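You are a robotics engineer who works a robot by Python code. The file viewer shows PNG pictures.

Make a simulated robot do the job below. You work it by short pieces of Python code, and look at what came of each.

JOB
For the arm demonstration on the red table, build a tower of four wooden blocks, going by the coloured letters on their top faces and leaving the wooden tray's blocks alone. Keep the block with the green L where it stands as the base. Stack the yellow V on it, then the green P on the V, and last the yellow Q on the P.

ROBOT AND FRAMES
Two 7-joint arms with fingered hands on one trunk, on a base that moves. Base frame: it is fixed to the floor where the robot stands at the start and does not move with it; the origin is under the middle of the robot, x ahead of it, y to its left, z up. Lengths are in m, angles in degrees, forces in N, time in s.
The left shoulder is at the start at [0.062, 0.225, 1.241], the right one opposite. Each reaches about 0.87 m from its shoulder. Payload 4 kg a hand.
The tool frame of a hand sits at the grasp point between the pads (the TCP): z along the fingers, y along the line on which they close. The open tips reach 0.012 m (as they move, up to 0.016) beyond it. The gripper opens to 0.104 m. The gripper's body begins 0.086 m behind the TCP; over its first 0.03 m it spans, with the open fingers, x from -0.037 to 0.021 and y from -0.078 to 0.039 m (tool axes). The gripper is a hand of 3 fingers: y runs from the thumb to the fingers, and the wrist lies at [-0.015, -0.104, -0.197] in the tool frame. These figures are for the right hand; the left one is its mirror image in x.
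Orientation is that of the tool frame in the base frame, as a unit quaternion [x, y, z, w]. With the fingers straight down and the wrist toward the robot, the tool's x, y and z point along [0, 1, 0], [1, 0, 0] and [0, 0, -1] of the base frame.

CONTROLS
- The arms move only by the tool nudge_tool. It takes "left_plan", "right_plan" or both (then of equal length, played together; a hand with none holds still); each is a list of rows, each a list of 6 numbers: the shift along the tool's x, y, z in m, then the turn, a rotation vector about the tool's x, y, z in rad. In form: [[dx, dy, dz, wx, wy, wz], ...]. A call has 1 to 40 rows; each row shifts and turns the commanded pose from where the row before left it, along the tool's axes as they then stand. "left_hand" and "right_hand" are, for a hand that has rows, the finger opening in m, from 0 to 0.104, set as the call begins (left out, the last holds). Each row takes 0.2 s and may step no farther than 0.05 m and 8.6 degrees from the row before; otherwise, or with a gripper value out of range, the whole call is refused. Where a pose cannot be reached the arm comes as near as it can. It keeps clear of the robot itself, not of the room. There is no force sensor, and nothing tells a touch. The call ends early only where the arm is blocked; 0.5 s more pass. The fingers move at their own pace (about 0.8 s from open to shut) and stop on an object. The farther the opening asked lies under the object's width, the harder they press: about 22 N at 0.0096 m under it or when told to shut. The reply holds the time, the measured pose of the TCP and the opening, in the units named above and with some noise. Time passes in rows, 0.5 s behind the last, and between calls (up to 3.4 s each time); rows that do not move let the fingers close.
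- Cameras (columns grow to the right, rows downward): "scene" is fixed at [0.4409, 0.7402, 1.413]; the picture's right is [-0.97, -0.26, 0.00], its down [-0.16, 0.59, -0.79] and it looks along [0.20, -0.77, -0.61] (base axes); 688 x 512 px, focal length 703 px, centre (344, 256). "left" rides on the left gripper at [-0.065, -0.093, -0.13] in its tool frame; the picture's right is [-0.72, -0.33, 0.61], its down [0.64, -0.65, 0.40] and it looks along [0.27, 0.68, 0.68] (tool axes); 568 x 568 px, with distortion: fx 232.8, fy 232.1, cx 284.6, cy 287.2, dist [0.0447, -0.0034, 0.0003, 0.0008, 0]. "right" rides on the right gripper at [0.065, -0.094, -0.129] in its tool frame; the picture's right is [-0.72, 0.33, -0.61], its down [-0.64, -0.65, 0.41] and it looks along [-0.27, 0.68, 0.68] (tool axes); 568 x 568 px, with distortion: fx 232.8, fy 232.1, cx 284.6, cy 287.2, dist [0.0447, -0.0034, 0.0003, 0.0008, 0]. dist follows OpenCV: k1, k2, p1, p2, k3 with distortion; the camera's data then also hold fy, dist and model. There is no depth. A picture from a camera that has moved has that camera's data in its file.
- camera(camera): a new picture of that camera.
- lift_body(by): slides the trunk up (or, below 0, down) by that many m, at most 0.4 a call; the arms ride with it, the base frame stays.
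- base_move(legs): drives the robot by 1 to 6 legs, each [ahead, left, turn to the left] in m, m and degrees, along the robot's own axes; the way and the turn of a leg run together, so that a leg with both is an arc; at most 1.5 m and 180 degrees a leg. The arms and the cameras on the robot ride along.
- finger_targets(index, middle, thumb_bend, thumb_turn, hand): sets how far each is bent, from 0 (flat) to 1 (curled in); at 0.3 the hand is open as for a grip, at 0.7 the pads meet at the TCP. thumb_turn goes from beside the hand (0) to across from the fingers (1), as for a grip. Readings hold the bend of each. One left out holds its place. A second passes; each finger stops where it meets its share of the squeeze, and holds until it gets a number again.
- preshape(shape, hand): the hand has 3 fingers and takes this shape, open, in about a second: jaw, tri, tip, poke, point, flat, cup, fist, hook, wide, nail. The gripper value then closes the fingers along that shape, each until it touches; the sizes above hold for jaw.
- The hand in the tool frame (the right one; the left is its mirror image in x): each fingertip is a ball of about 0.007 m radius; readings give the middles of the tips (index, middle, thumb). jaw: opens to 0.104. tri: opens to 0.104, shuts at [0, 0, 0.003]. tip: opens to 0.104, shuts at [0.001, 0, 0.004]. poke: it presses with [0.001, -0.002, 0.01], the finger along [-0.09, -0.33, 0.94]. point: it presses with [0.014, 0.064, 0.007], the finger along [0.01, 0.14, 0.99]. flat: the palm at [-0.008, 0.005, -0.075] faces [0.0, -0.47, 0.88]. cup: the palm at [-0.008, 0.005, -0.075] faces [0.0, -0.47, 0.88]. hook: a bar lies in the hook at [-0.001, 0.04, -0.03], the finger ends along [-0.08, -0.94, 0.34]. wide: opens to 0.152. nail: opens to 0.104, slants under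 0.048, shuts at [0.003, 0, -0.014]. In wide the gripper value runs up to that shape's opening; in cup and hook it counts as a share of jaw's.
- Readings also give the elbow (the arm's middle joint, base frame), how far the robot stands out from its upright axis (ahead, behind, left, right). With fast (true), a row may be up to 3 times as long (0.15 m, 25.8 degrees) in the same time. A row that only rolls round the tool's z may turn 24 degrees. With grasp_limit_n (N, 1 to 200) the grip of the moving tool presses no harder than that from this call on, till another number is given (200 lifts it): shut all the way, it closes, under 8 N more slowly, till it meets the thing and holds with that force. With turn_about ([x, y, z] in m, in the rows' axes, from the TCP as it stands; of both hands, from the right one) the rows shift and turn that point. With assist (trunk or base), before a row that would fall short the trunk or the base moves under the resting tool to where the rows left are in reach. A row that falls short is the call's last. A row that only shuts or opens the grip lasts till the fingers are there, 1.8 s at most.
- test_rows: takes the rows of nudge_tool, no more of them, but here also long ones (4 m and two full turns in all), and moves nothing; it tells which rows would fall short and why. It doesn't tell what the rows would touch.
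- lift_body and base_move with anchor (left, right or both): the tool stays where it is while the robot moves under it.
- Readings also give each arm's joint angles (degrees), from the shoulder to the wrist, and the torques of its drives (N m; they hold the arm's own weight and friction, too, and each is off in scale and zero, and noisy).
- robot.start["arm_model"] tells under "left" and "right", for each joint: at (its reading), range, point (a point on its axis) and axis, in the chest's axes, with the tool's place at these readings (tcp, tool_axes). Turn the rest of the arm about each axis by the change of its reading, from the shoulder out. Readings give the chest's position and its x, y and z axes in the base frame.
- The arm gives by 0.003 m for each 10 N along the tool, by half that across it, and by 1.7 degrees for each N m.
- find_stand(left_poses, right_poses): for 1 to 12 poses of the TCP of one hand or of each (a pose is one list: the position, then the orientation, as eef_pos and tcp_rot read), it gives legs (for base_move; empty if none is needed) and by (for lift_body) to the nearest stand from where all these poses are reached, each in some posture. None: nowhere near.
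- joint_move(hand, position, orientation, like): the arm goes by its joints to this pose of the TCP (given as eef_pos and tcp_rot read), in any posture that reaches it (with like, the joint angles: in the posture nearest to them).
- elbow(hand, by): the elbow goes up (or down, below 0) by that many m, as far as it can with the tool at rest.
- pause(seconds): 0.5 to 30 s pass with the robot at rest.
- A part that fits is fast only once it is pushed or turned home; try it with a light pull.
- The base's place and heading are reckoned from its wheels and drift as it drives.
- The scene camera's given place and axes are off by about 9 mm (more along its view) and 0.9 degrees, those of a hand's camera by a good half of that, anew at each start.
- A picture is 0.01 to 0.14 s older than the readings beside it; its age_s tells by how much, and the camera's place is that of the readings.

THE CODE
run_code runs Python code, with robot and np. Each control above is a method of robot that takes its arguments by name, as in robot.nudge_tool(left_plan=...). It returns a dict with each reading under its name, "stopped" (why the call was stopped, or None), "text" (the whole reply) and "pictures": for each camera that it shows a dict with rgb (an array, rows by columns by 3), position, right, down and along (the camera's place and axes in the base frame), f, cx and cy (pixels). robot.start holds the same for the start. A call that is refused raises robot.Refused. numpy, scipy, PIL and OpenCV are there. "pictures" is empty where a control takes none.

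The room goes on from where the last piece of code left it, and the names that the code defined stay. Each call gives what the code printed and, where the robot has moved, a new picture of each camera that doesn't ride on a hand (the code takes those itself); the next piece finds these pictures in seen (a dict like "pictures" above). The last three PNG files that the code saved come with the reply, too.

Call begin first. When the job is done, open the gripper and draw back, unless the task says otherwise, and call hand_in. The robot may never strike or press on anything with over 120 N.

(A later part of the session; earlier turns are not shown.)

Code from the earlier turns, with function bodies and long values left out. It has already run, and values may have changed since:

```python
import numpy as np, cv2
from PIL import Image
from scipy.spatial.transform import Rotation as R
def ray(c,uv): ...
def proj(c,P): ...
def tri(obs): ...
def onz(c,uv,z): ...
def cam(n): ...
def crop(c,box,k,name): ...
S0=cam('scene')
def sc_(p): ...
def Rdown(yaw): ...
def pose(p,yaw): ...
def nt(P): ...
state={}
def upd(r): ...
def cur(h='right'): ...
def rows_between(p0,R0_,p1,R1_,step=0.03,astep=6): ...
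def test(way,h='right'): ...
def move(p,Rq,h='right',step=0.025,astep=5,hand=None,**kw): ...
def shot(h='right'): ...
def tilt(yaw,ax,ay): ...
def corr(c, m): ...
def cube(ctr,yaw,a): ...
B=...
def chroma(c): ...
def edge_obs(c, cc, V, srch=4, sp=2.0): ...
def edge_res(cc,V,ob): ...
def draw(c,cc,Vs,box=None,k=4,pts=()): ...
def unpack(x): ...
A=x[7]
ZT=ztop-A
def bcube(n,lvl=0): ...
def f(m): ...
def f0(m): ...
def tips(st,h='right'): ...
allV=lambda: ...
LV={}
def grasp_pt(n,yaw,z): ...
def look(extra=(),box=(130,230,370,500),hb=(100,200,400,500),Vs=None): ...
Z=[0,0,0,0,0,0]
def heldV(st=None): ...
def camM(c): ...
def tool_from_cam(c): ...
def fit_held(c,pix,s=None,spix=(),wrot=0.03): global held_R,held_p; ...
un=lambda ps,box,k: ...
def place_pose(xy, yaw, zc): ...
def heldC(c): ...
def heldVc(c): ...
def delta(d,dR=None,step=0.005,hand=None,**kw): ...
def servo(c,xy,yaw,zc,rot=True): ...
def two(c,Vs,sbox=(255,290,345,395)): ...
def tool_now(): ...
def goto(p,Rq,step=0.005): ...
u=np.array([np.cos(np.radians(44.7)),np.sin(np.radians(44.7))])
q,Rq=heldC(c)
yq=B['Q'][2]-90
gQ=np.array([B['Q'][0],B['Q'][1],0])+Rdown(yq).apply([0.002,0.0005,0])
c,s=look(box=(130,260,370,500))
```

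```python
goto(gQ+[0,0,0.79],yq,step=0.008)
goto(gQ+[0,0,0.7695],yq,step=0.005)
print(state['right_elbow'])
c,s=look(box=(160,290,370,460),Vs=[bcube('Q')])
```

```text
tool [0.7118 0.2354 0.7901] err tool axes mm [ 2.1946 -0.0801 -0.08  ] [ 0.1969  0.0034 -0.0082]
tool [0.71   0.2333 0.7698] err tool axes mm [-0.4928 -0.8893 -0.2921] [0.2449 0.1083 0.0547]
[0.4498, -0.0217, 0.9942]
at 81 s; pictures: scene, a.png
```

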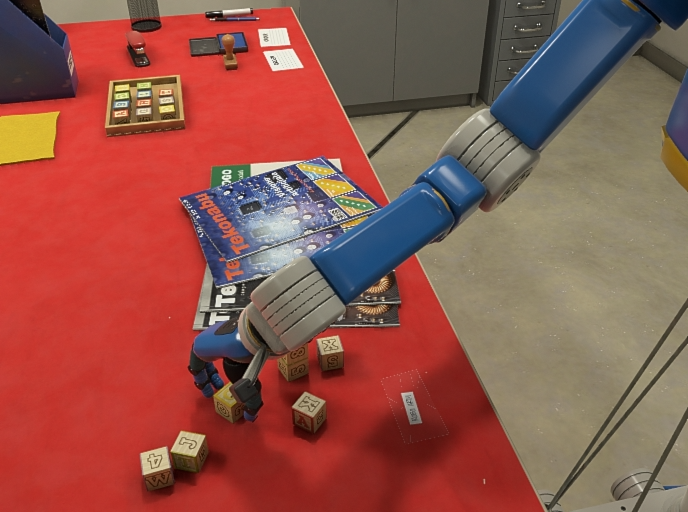

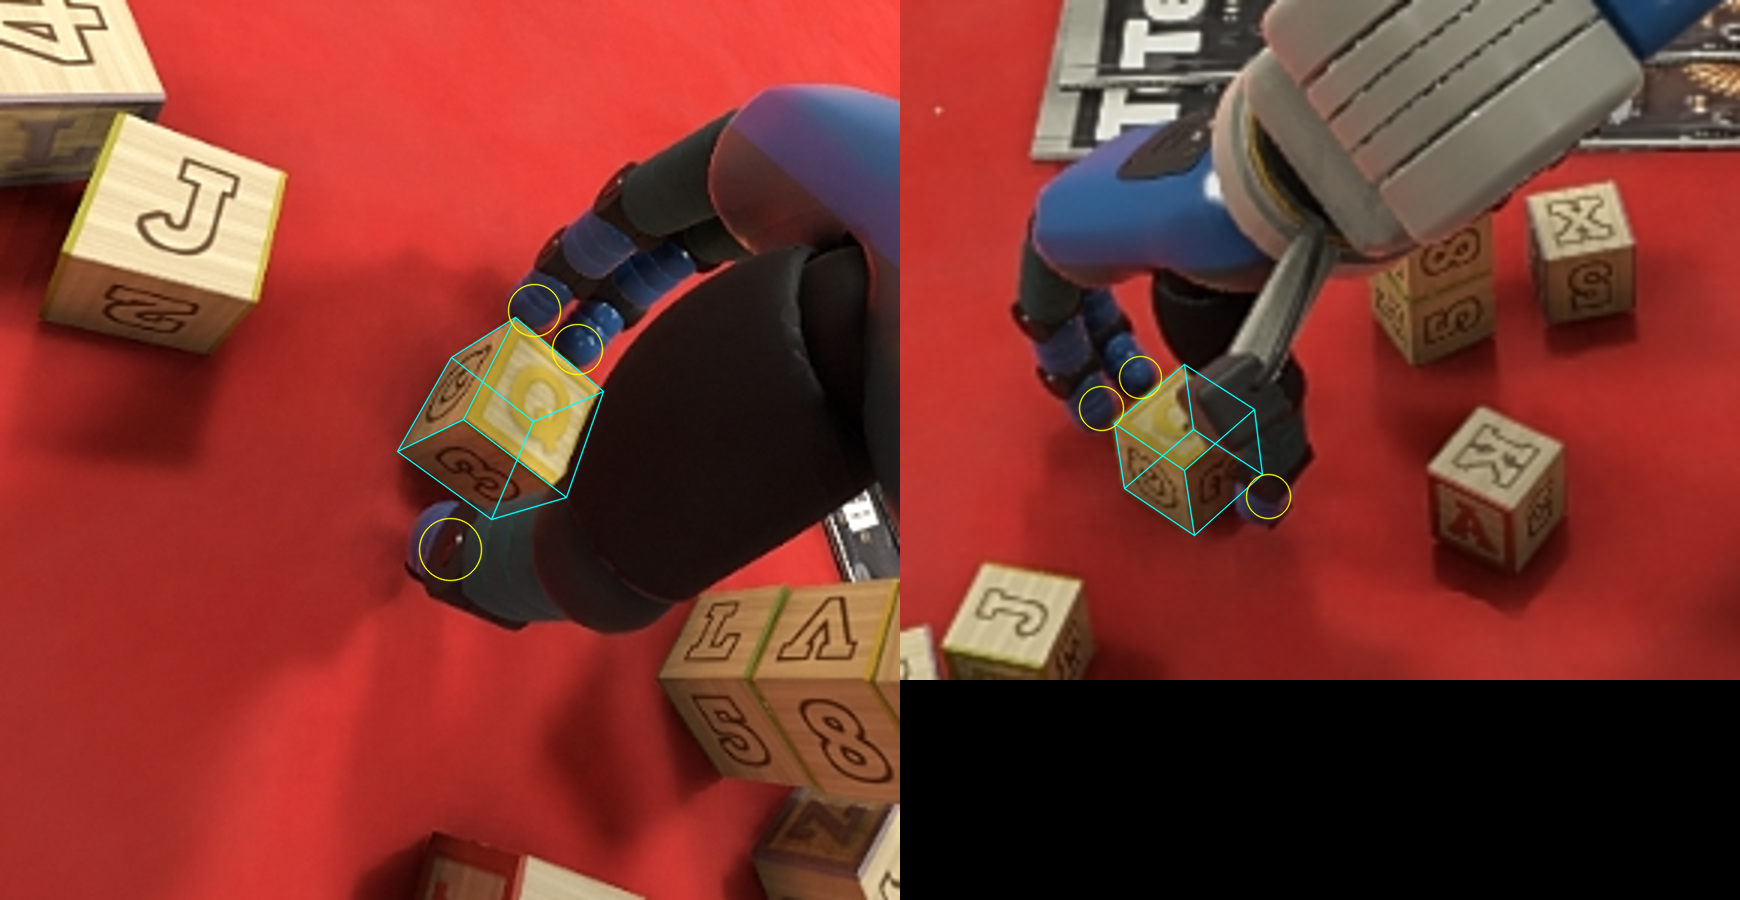

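```python
upd(robot.nudge_tool(right_plan=[Z]*4,right_hand=0.0,grasp_limit_n=8));upd(robot.pause(seconds=0.5))
print(state['right_finger_gap'],state['right_fingertips'])
c,(pg,Rg)=tool_now()
held_p=Rg.inv().apply(np.array([B['Q'][0],B['Q'][1],ZT+A/2])-pg);held_R=Rg.inv()*R.from_euler('z',yq,degrees=True);print(held_p)
delta([0,0,0.025],step=0.006);delta([0,0,0.10],step=0.015)
print(state['right_finger_gap'],state['right_fingertips'])
move(np.array([B['Q'][0],B['Q'][1],0.895]),B['L'][2],astep=4);upd(robot.pause(seconds=0.5))
c=shot()
s=two(c,[heldVc(c)],sbox=(170,270,280,375))
```

```text
0.0258 [[0.0061, 0.0184, 0.0044], [-0.011, 0.0188, 0.0031], [-0.0003, -0.0215, 0.0035]]
[-0.0016  0.0003  0.0058]
0.0258 [[0.0061, 0.0184, 0.0044], [-0.011, 0.0188, 0.0031], [-0.0003, -0.0215, 0.0035]]
at [0.7105 0.2328 0.897 ] err mm [0.8 1.1 2. ] rot err [-0.36  0.03 -0.45] gap 0.0258 stopped None
at 91 s; pictures: scene, a.png, b.png
```

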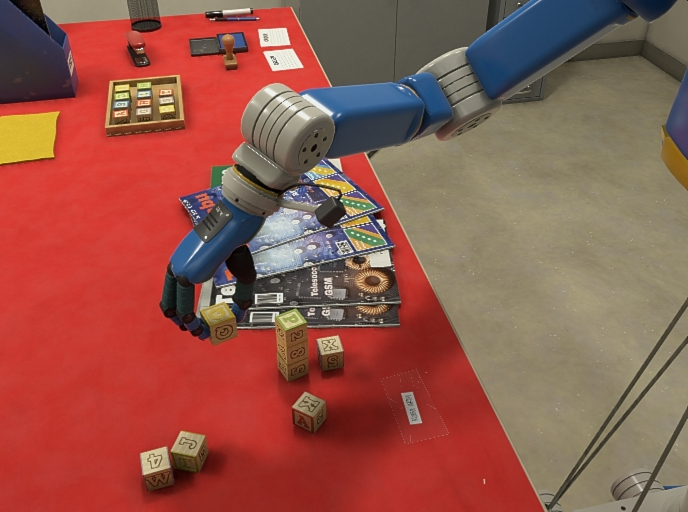

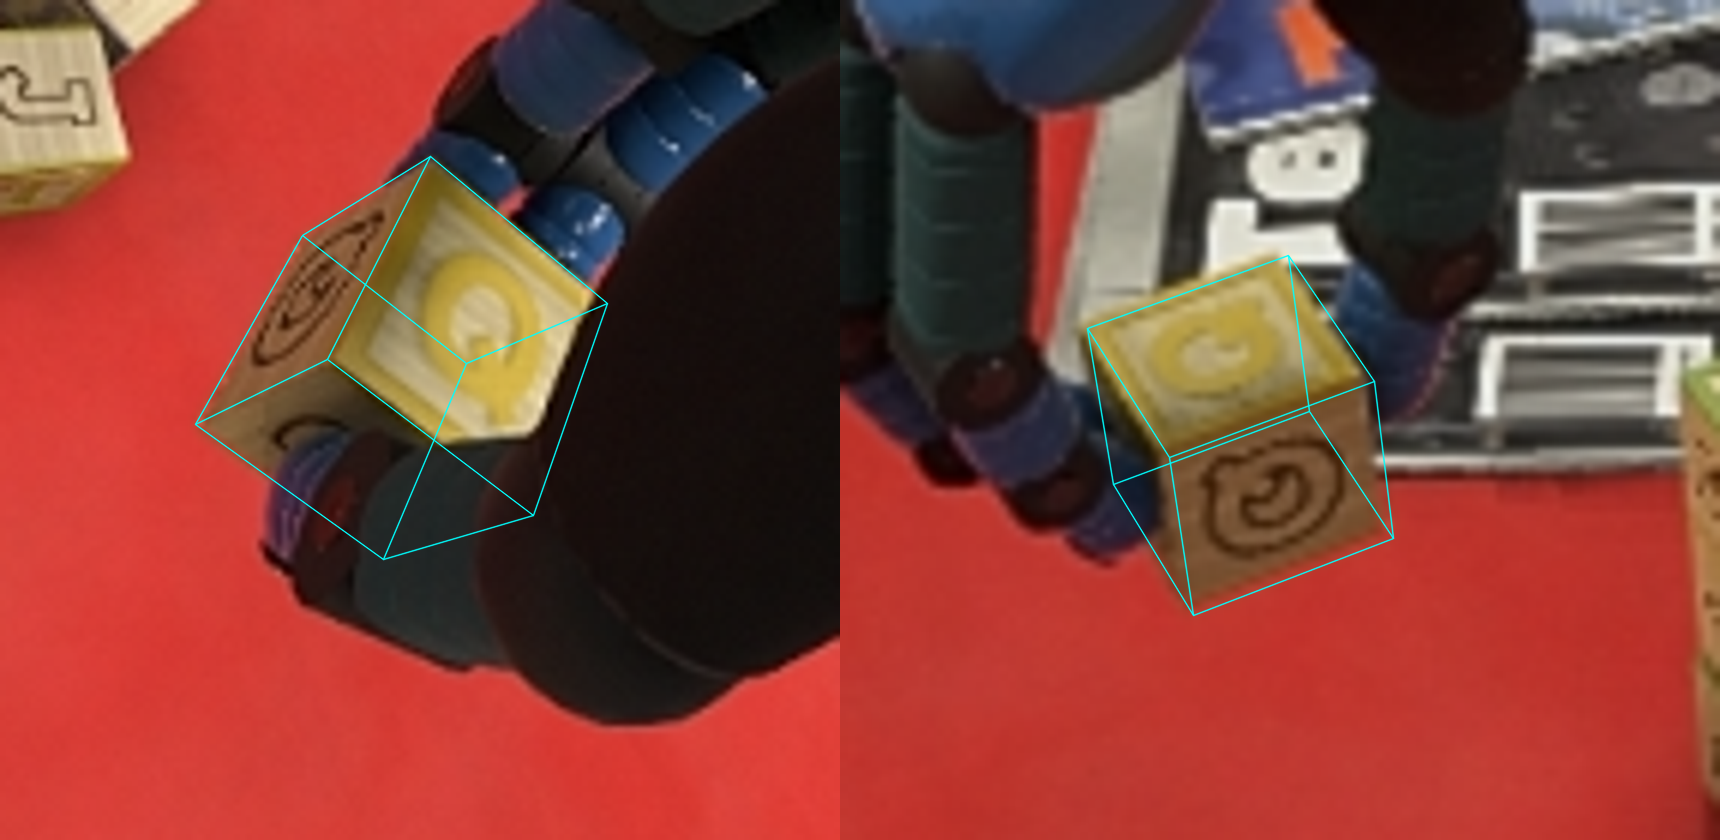

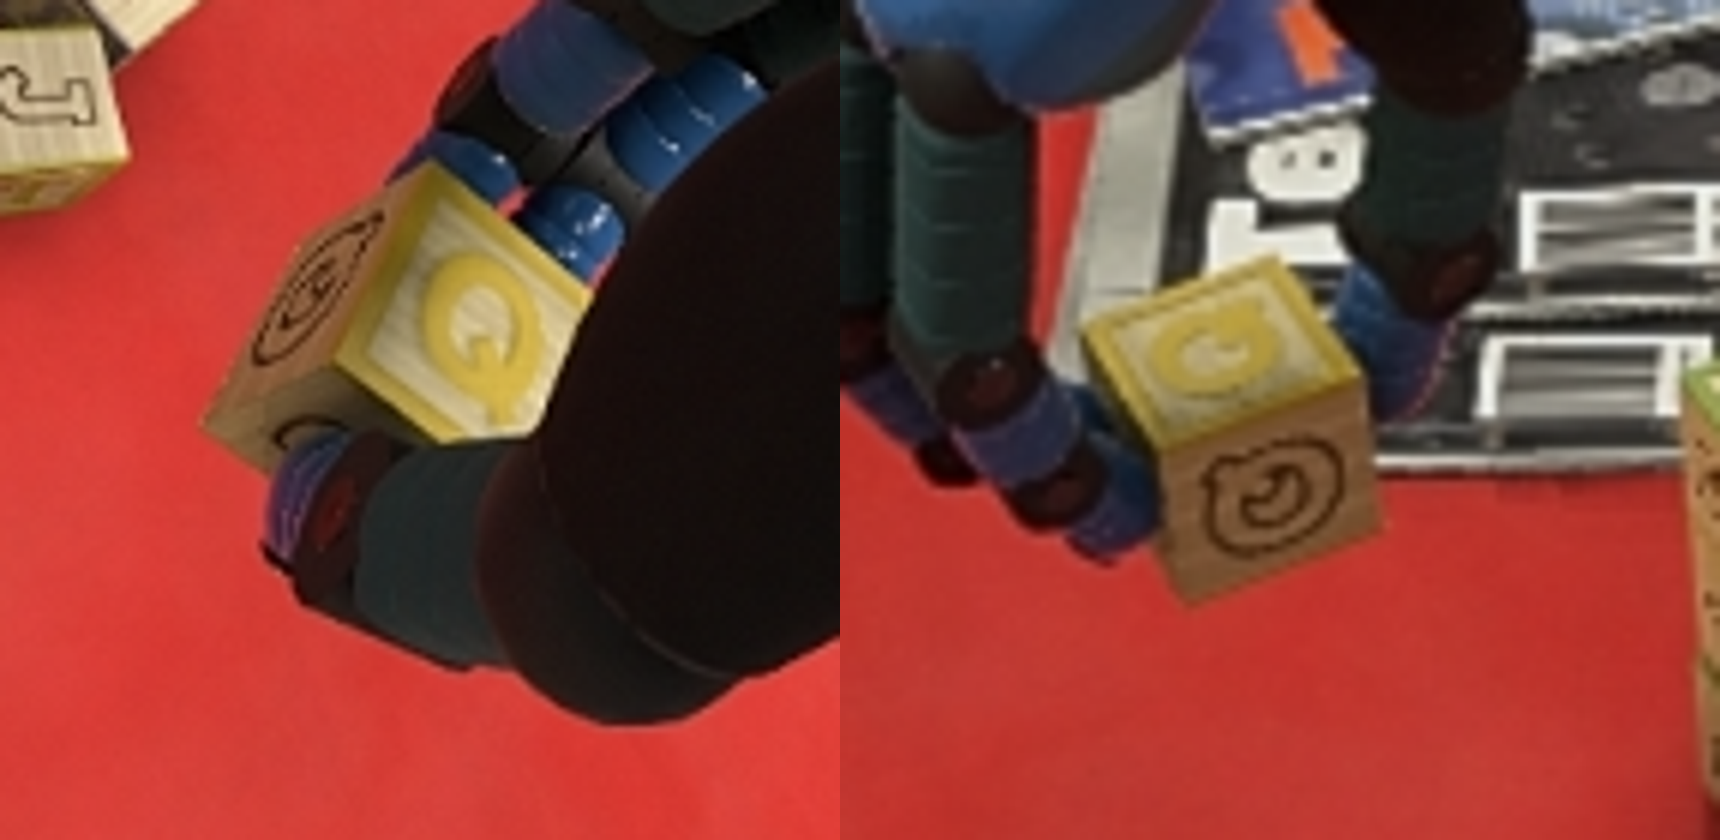

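```python
sp=np.array([(1078,323),(1277,251),(1367,376),(1160,452),(1187,608),(1386,528)])-[840,0]
fit_held(c,un([(431,159),(330,359),(198,425),(305,236)],(200,280),6),s,un(sp,(170,270),8),wrot=0.1)
print(held_p,held_R.as_euler('xyz',degrees=True))
p,Rt=place_pose(B['L'][:2],B['L'][2],ZT+3.5*A+0.03);print(p)
move(p,Rt,step=0.012,astep=4);upd(robot.pause(seconds=0.5))
tgt=np.array(B['L'][:2])-0.0005*u
c=shot();c=servo(c,tgt,B['L'][2],ZT+3.5*A+0.012)
c=servo(c,tgt,B['L'][2],ZT+3.5*A+0.004,rot=False)
tow=[bcube('L'),bcube('V',1),bcube('P',2)]
s=two(c,tow+[heldVc(c)],sbox=(255,270,345,385))
```

```text
idx [6, 7, 3, 2] d [-0.5046  0.2827  0.0193] [ 0.0976 -0.2778 -0.1542] res [ 0.8 -0.9  0.5  0.2  0.7  0.2  0.1  0.3  0.9  0.6  1.2  0.4  0.6  0.7  1.   0.8  0.5  0.8  0.6  1.3 -0.3  0.1  0.   0.  -0.  -0. ]
[-0.0021  0.0006  0.0058] [179.5397   0.0958  89.8948]
[0.656  0.1521 0.8883]
at [0.6549 0.153  0.8864] err mm [-1.1  0.9 -1.9] rot err [-0.19  0.07  0.17] gap 0.0257 stopped None
held err mm [-1.4442 -0.8172 -0.5518] [ 0.1928  0.1554 44.7261] 0.0257
held err mm [-0.9956 -0.2744  0.0443] [ 0.2214  0.1996 44.8126] 0.0247
at 97 s; pictures: scene, a.png, b.png
```

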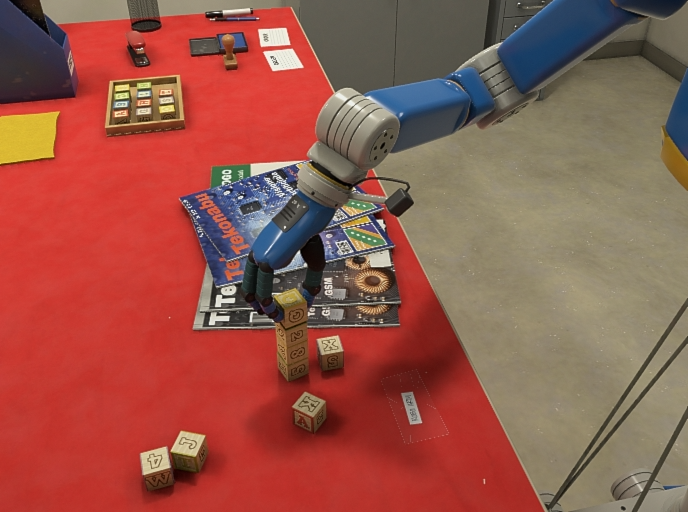

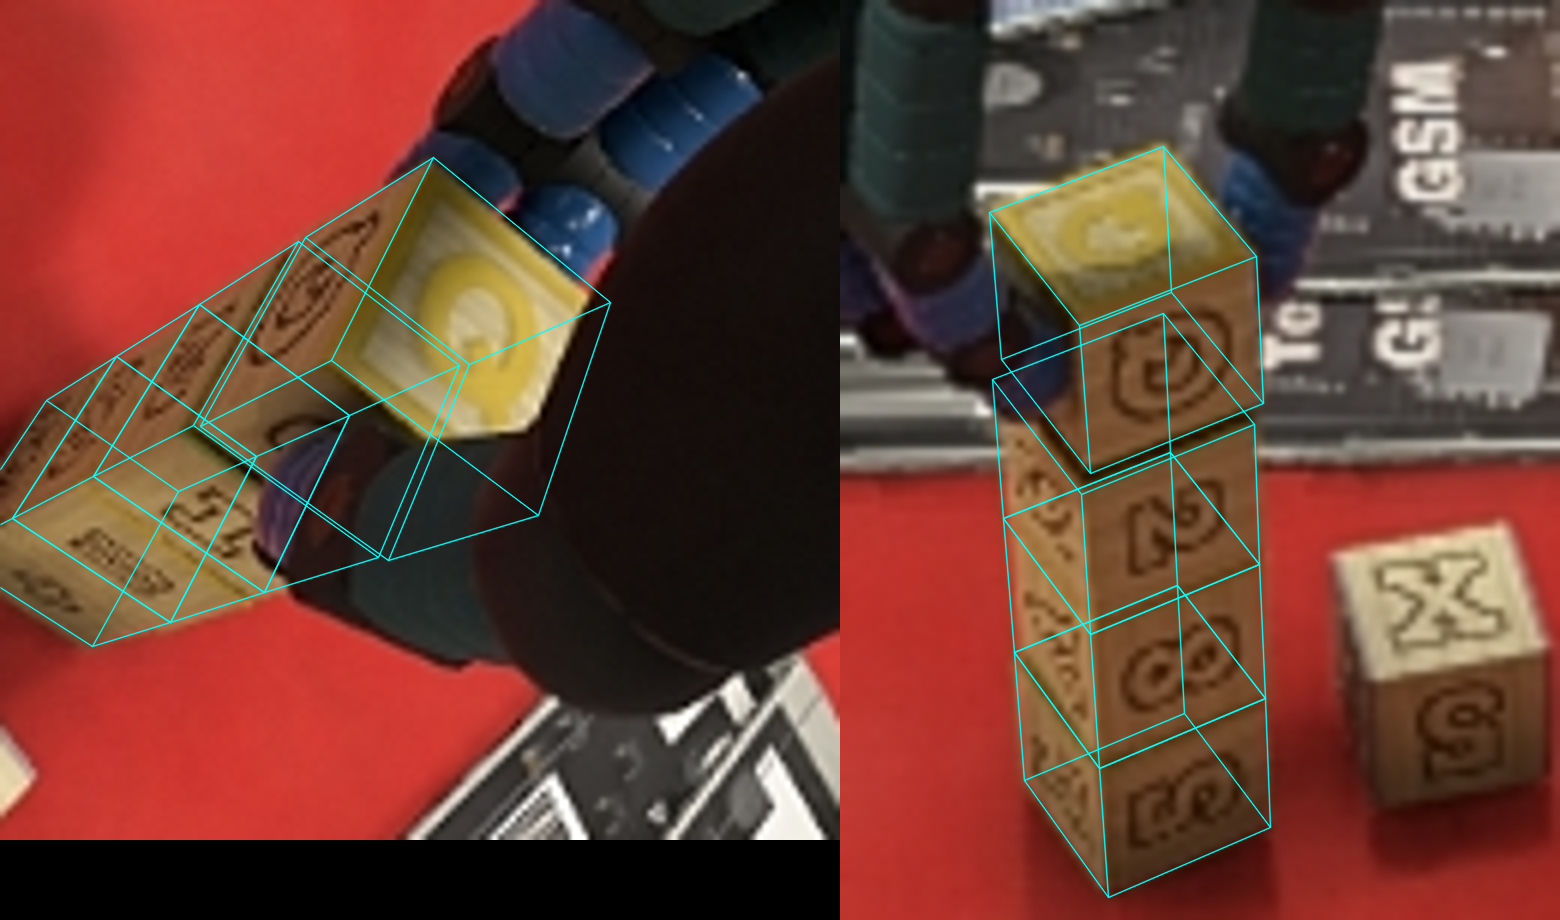

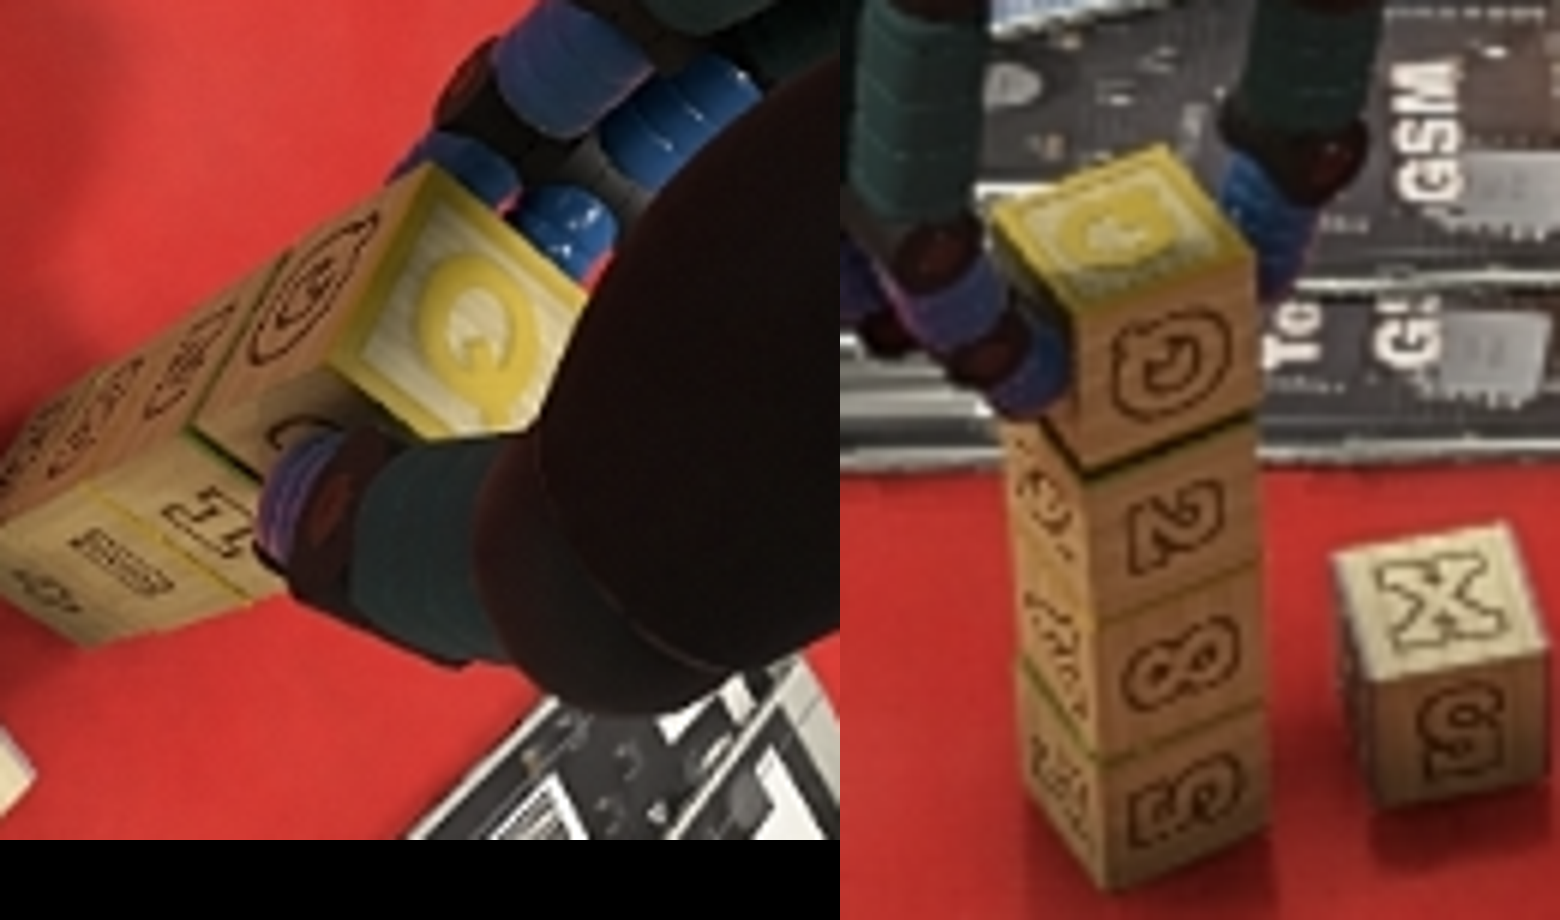

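```python
delta([0.0004,0.0,-0.0034],step=0.0012);upd(robot.pause(seconds=0.5));c=shot();q,Rq=heldC(c);print((q-[*B['L'][:2],ZT+3.5*A])*1000,state['right_finger_gap'])
s=two(c,tow+[heldVc(c)],sbox=(255,270,345,385))
```

```text
[ 1.1439 -0.1316  1.2639] 0.025
at 99 s; pictures: scene, a.png, b.png
```

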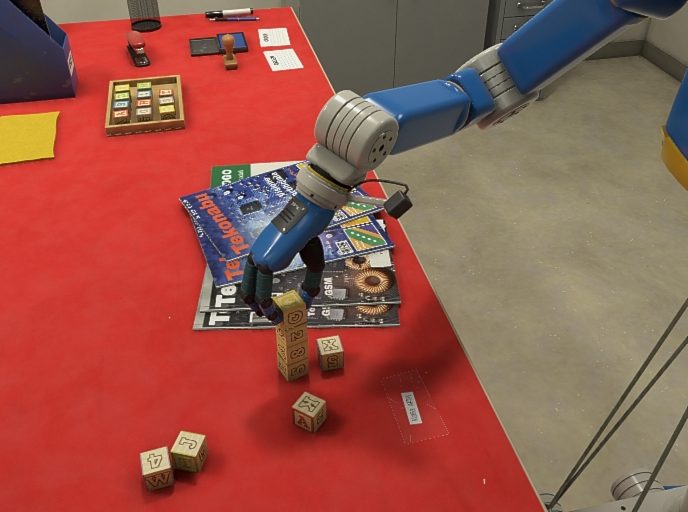

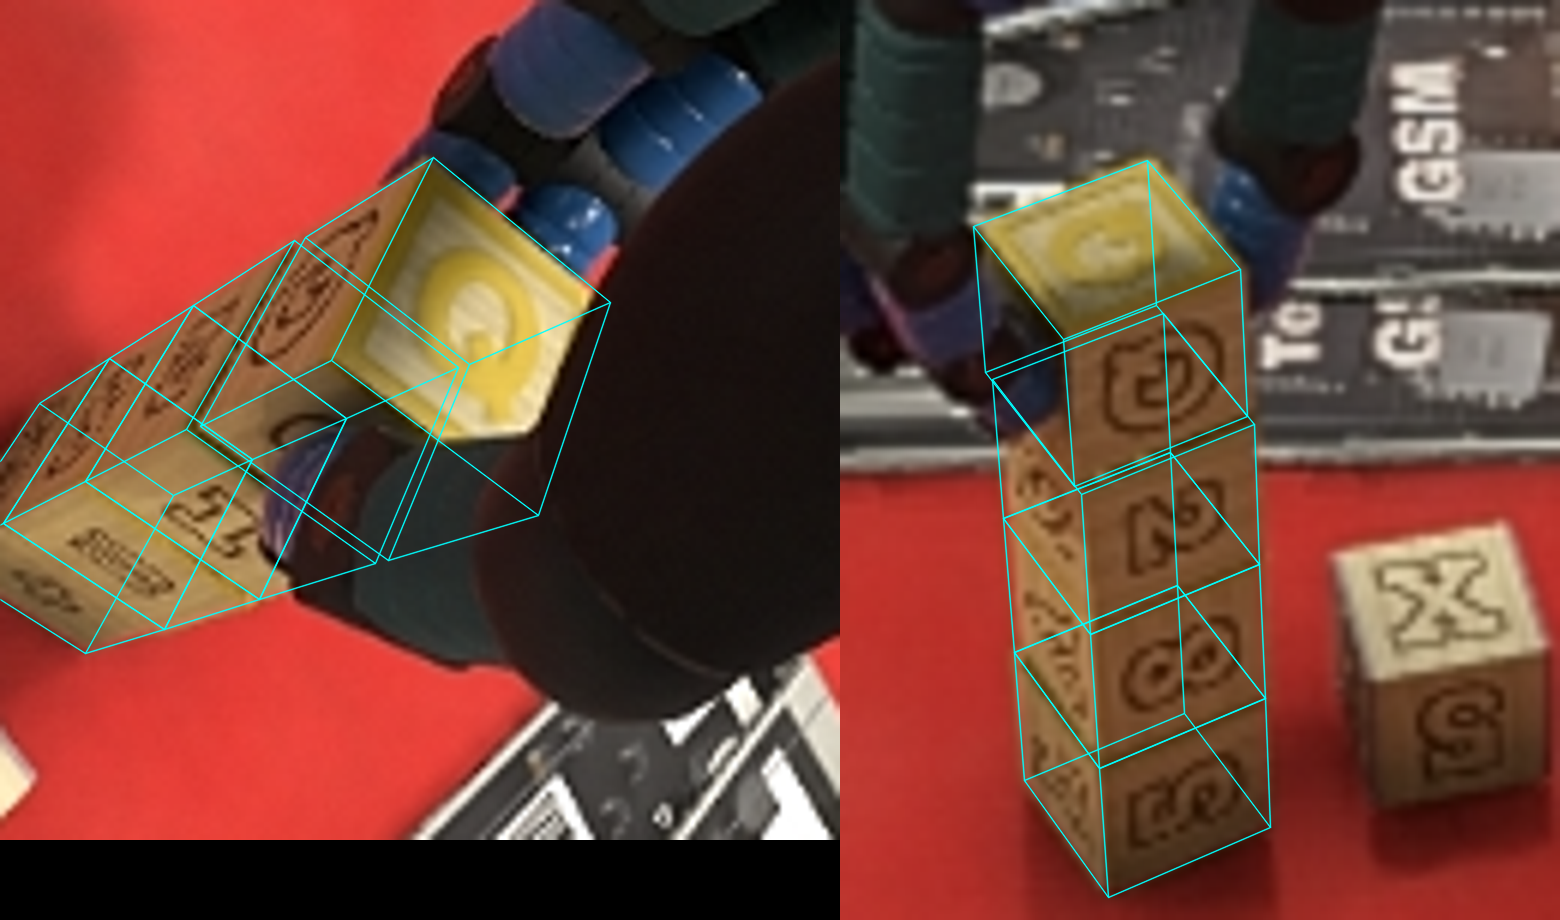

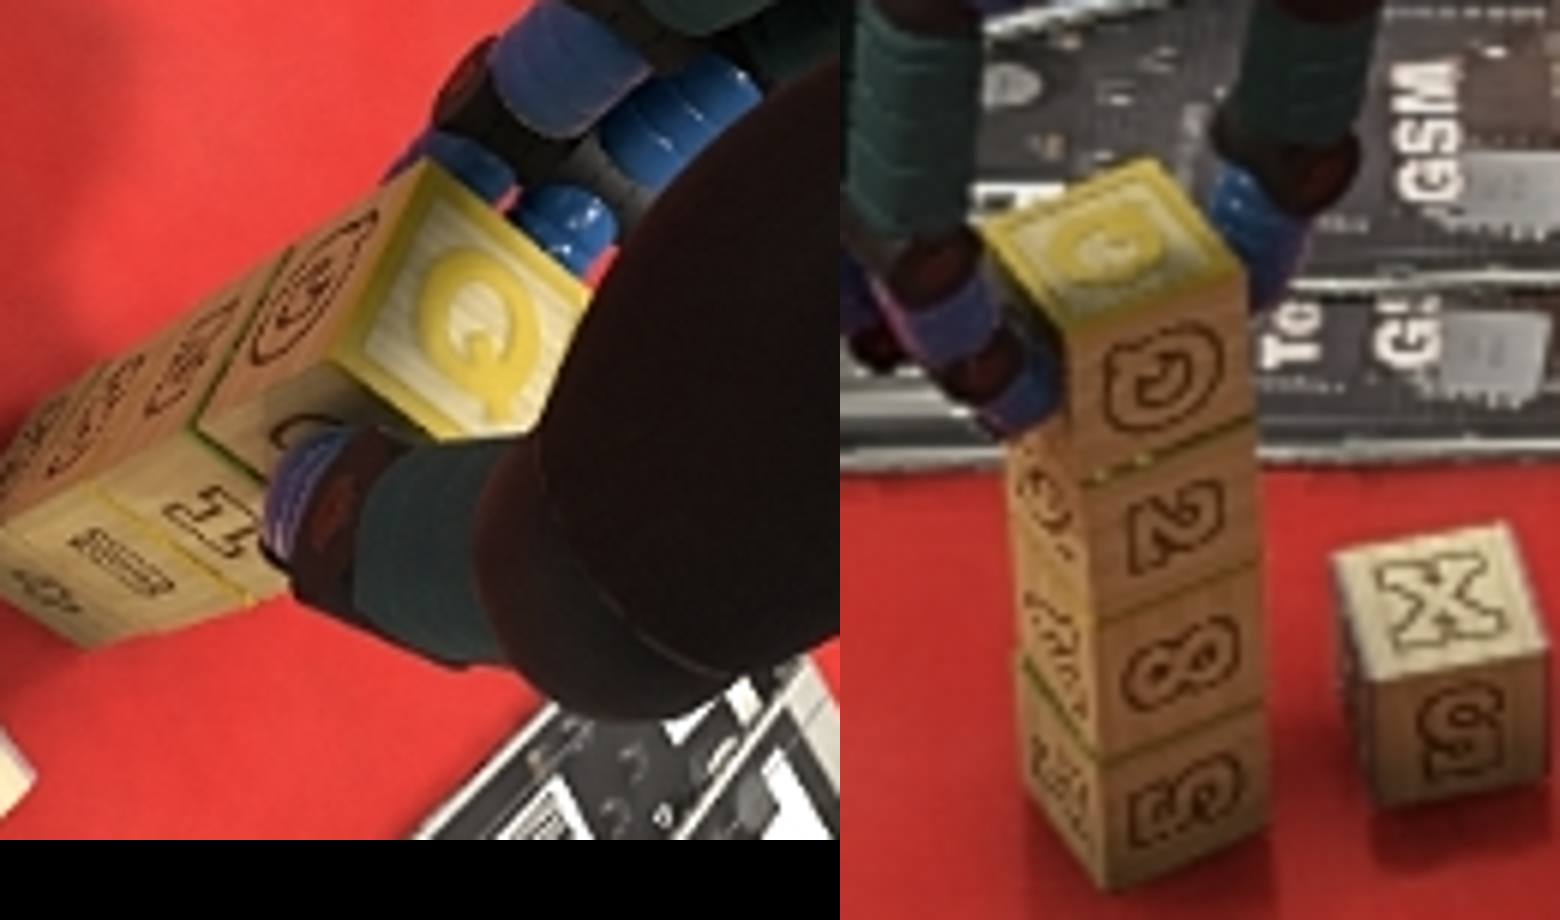

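```python
upd(robot.nudge_tool(right_plan=[Z]*3,right_hand=0.036));print(state['right_finger_gap'],state['right_fingertips'])
upd(robot.nudge_tool(right_plan=[Z]*2,right_hand=0.055));print(state['right_finger_gap'])
delta([0,0,0.07],step=0.01);upd(robot.pause(seconds=0.5))
B['Q']=list(B['L']);LV['Q']=3
c,s=look(box=(130,260,370,500))
```

```text
0.0355 [[0.0061, 0.0247, 0.0042], [-0.0112, 0.0245, 0.0036], [-0.0007, -0.0258, 0.0032]]
0.0541
at 104 s; pictures: scene, a.png
```

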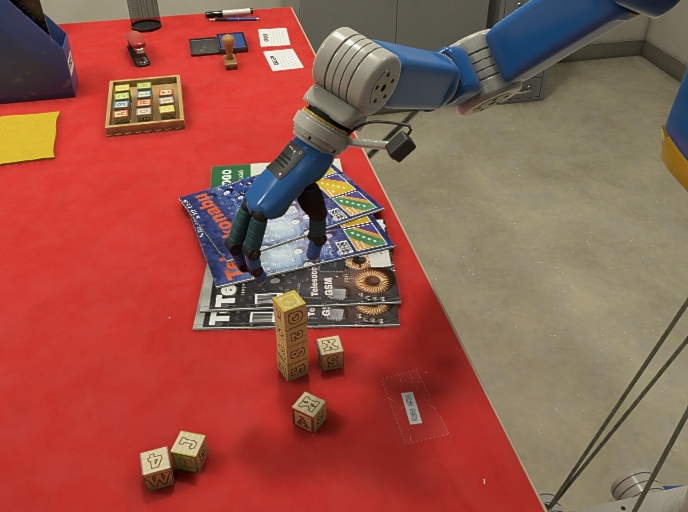

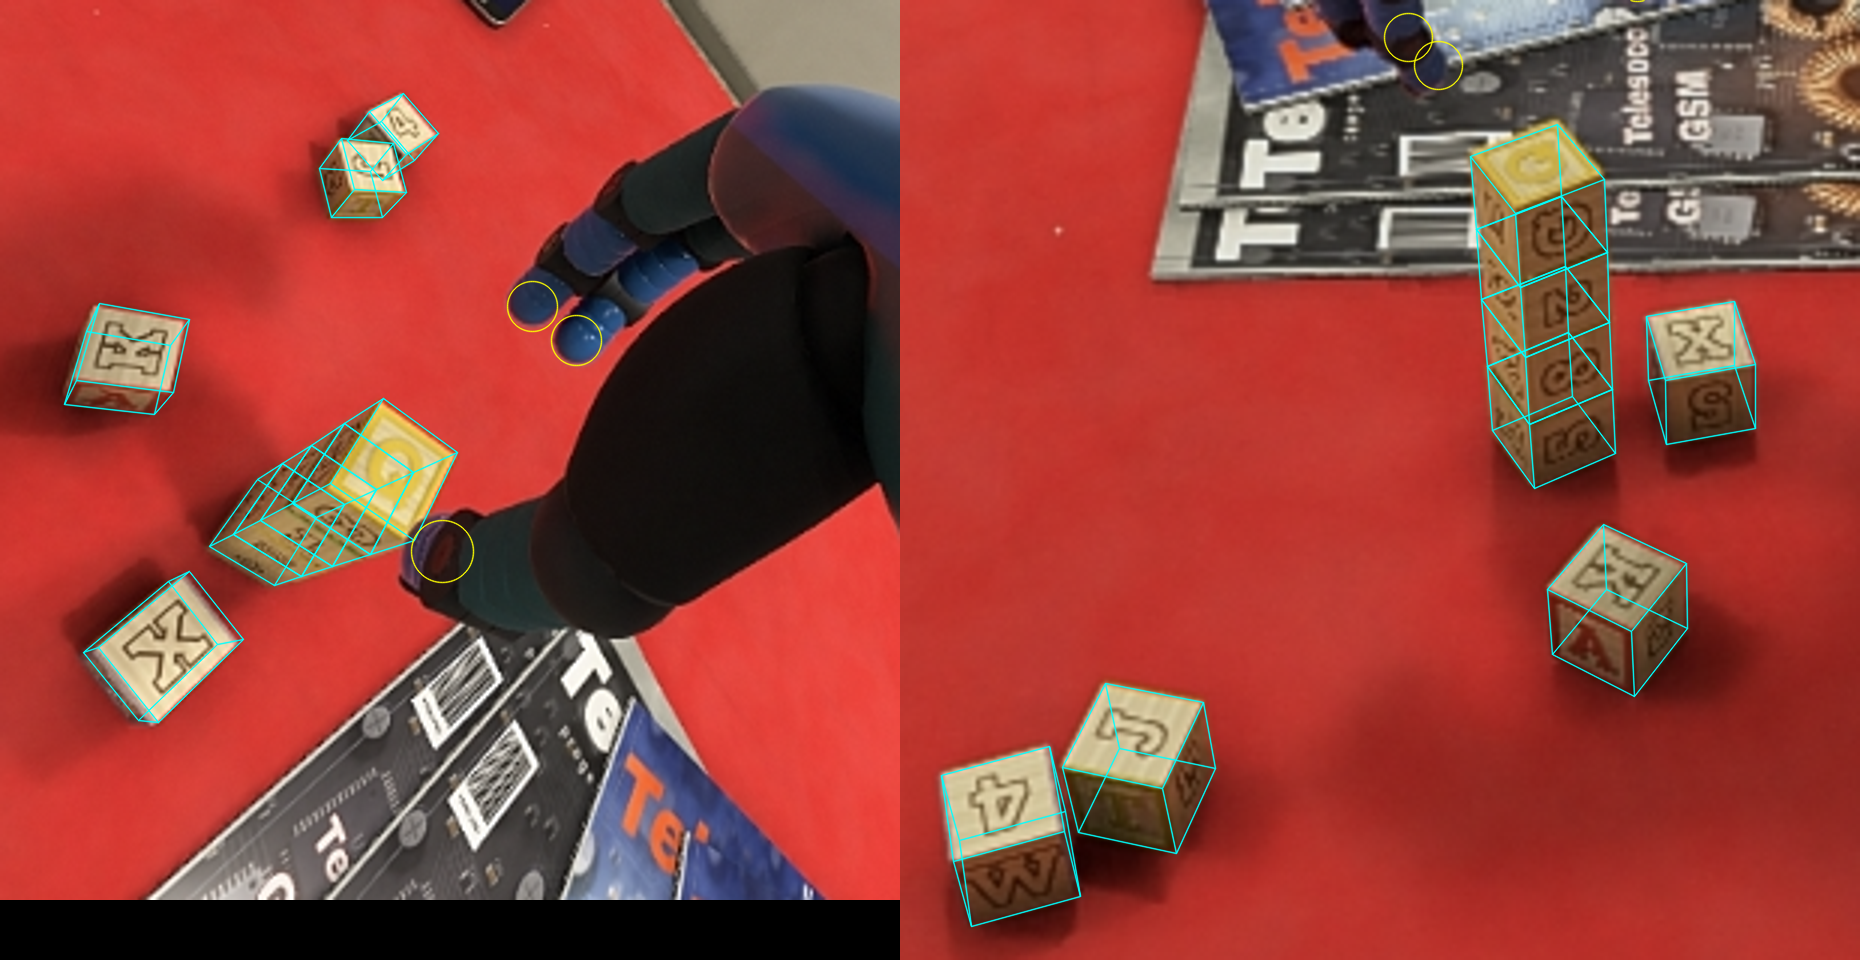

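```python
way=[((0.64,0.14,0.99),Rdown(40)),((0.56,0.05,1.0),Rdown(27))]
t=test(way);print(t)
if t.startswith('every'):
    move(*way[0],step=0.015);move(*way[1],step=0.02,hand=0.104)
upd(robot.pause(seconds=5))
s=cam('scene');c=shot()
Image.fromarray(np.hstack([S0['rgb'],s['rgb']])).save('a.png')
crop(s,(130,270,370,500),4,'b.png');Image.fromarray(c['rgb']).resize((1136,1136),Image.BICUBIC).save('c.png')
print(state['right_eef_pos'],state['right_finger_gap'],state['left_eef_pos'])
```

```text
right hand would fall short: row 5 (row 5: joint 4 at its end (1 is at the shoulder); short by 0.019 m and 2.0 degrees; another posture of the arm reaches the last pose; with assist the robot looks for a place from which the rows are in reach)
right fingertips at the last pose, as now bent (base frame): [[0.587, 0.072, 0.995], [0.595, 0.057, 0.995], [0.529, 0.035, 0.996]]
[0.6565, 0.1508, 0.9286] 0.0542 [0.281, 0.5138, 0.9461]
at 109 s; pictures: scene, a.png, b.png, c.png
```

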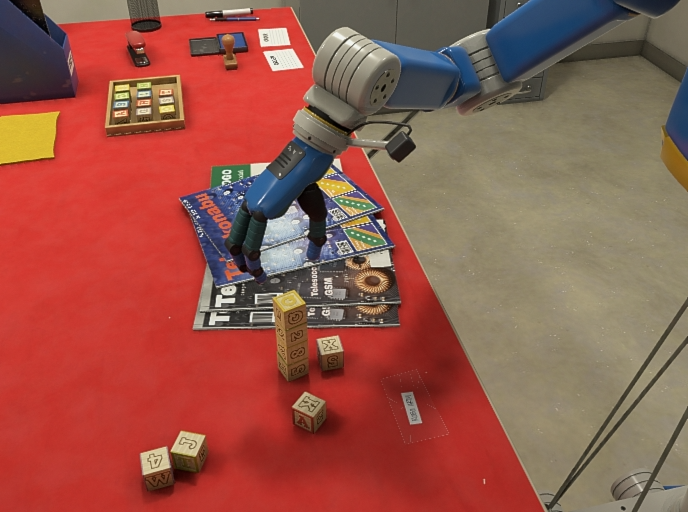

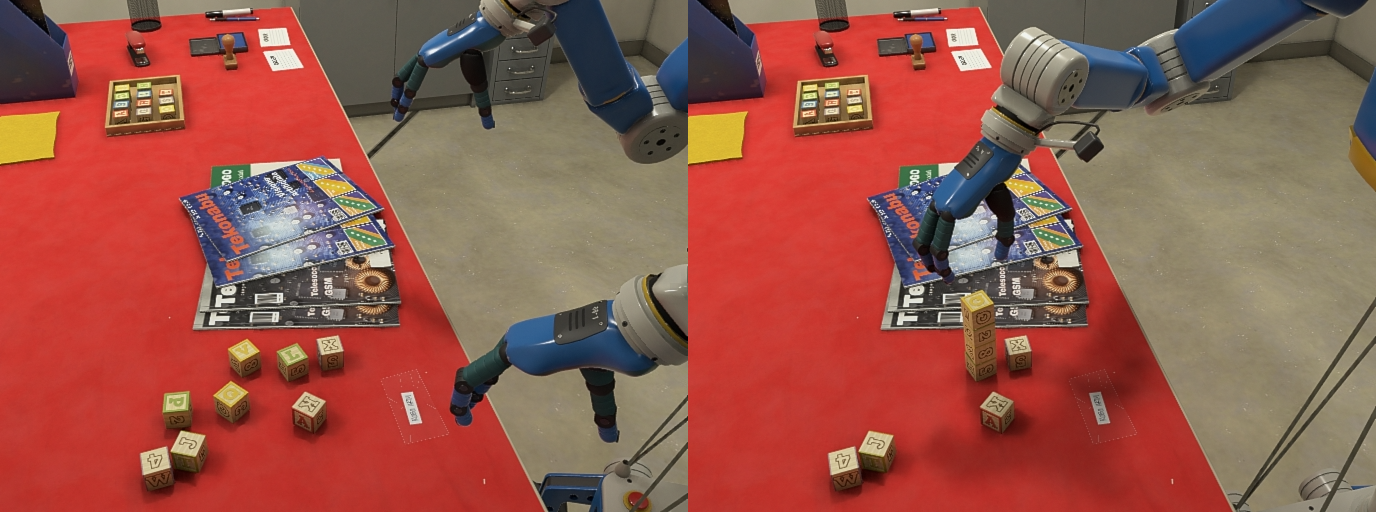

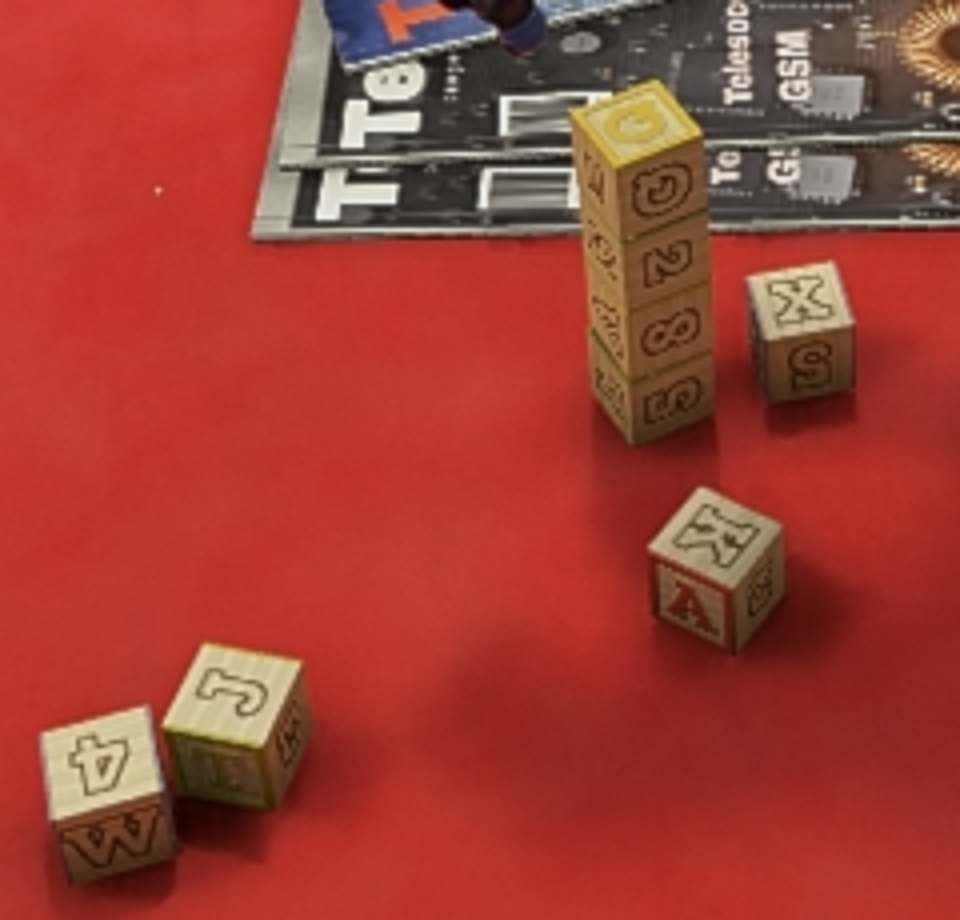

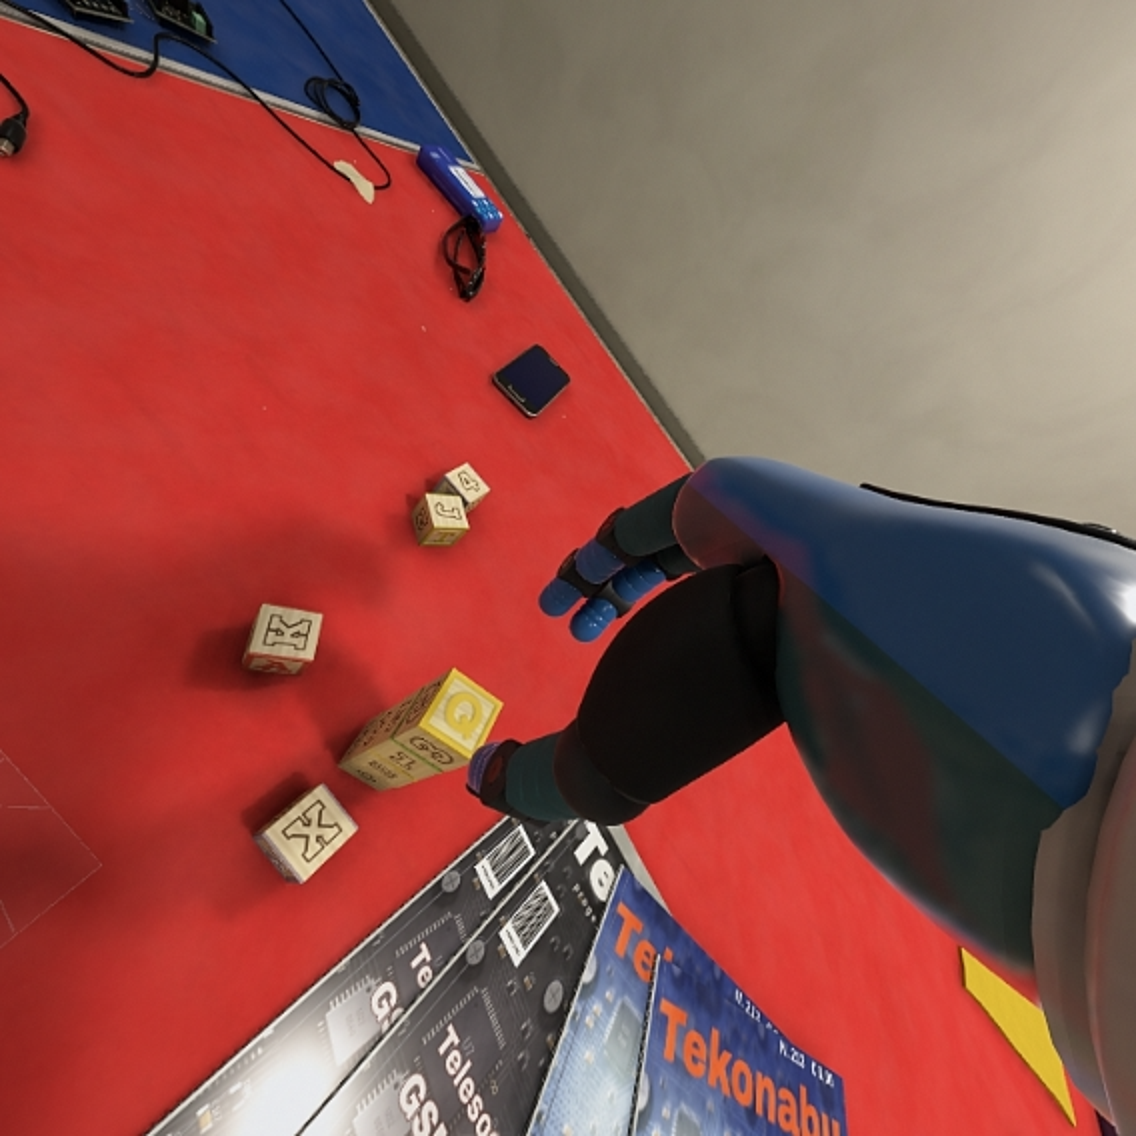

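```python
way=[((0.655,0.14,0.99),Rdown(38)),((0.66,-0.03,1.0),Rdown(20))]
t=test(way);print(t)
if t.startswith('every'):
    move(*way[0],step=0.015);move(*way[1],step=0.02,hand=0.104)
upd(robot.pause(seconds=3))
s=cam('scene');crop(s,(130,270,370,500),4,'b.png')
print(state['right_eef_pos'],state['right_finger_gap'])
```

```text
every row is in reach
right fingertips at the last pose, as now bent (base frame): [[0.689, -0.012, 0.996], [0.695, -0.028, 0.996], [0.627, -0.041, 0.996]]
at [0.6552 0.141  0.989 ] err mm [ 0.2  1.  -1. ] rot err [ 0.31 -0.41 -0.21] gap 0.0542 stopped None
at [ 0.6602 -0.0299  1.0011] err mm [0.2 0.1 1.1] rot err [-0.38  0.26  0.11] gap 0.0958 stopped None
[0.6599, -0.0298, 1.001] 0.0958
at 115 s; pictures: scene, b.png
```

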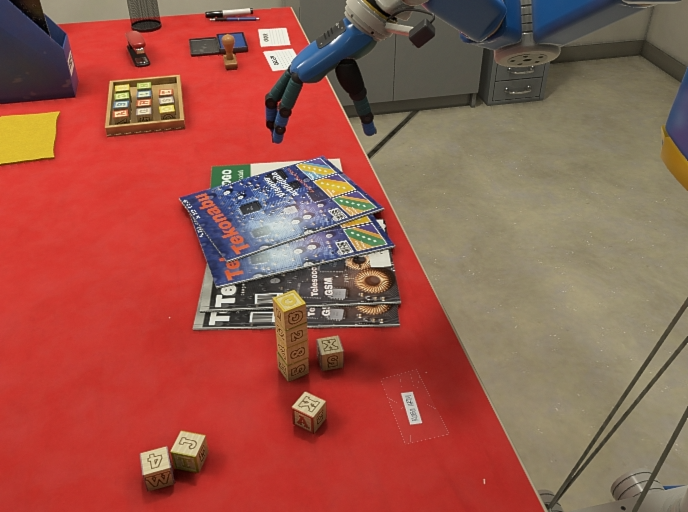

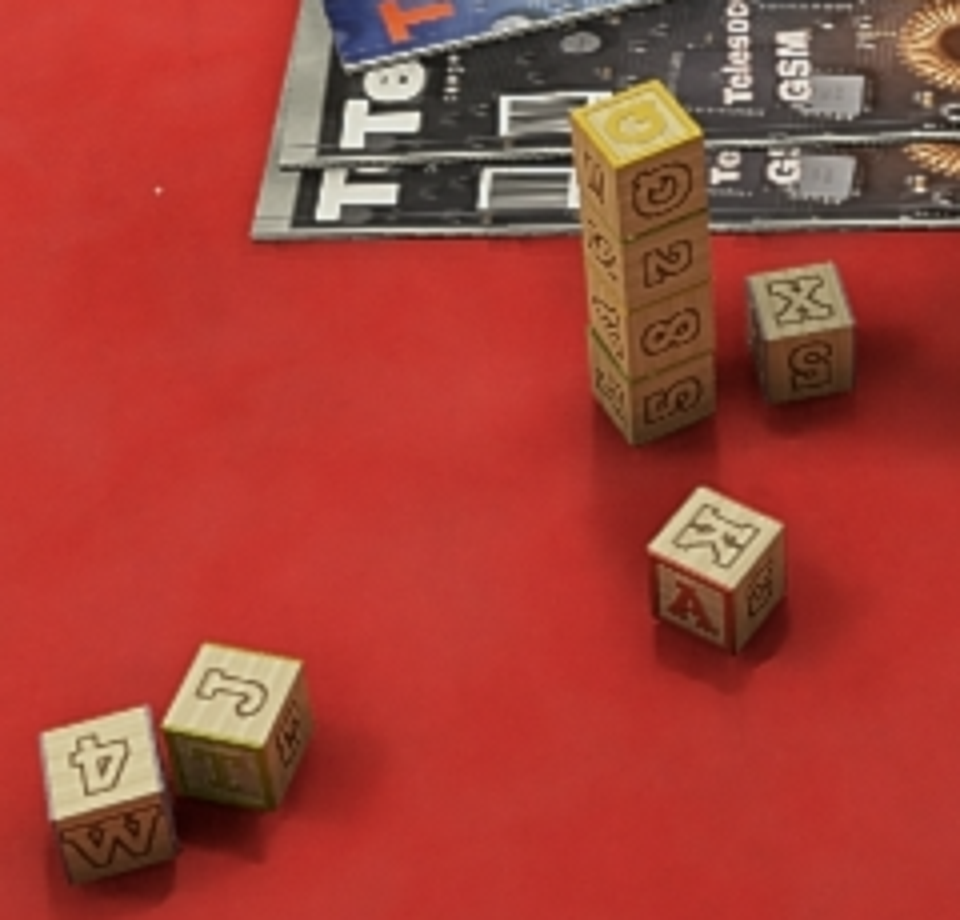

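Request:
hand_in()

```text
Handed in.
```

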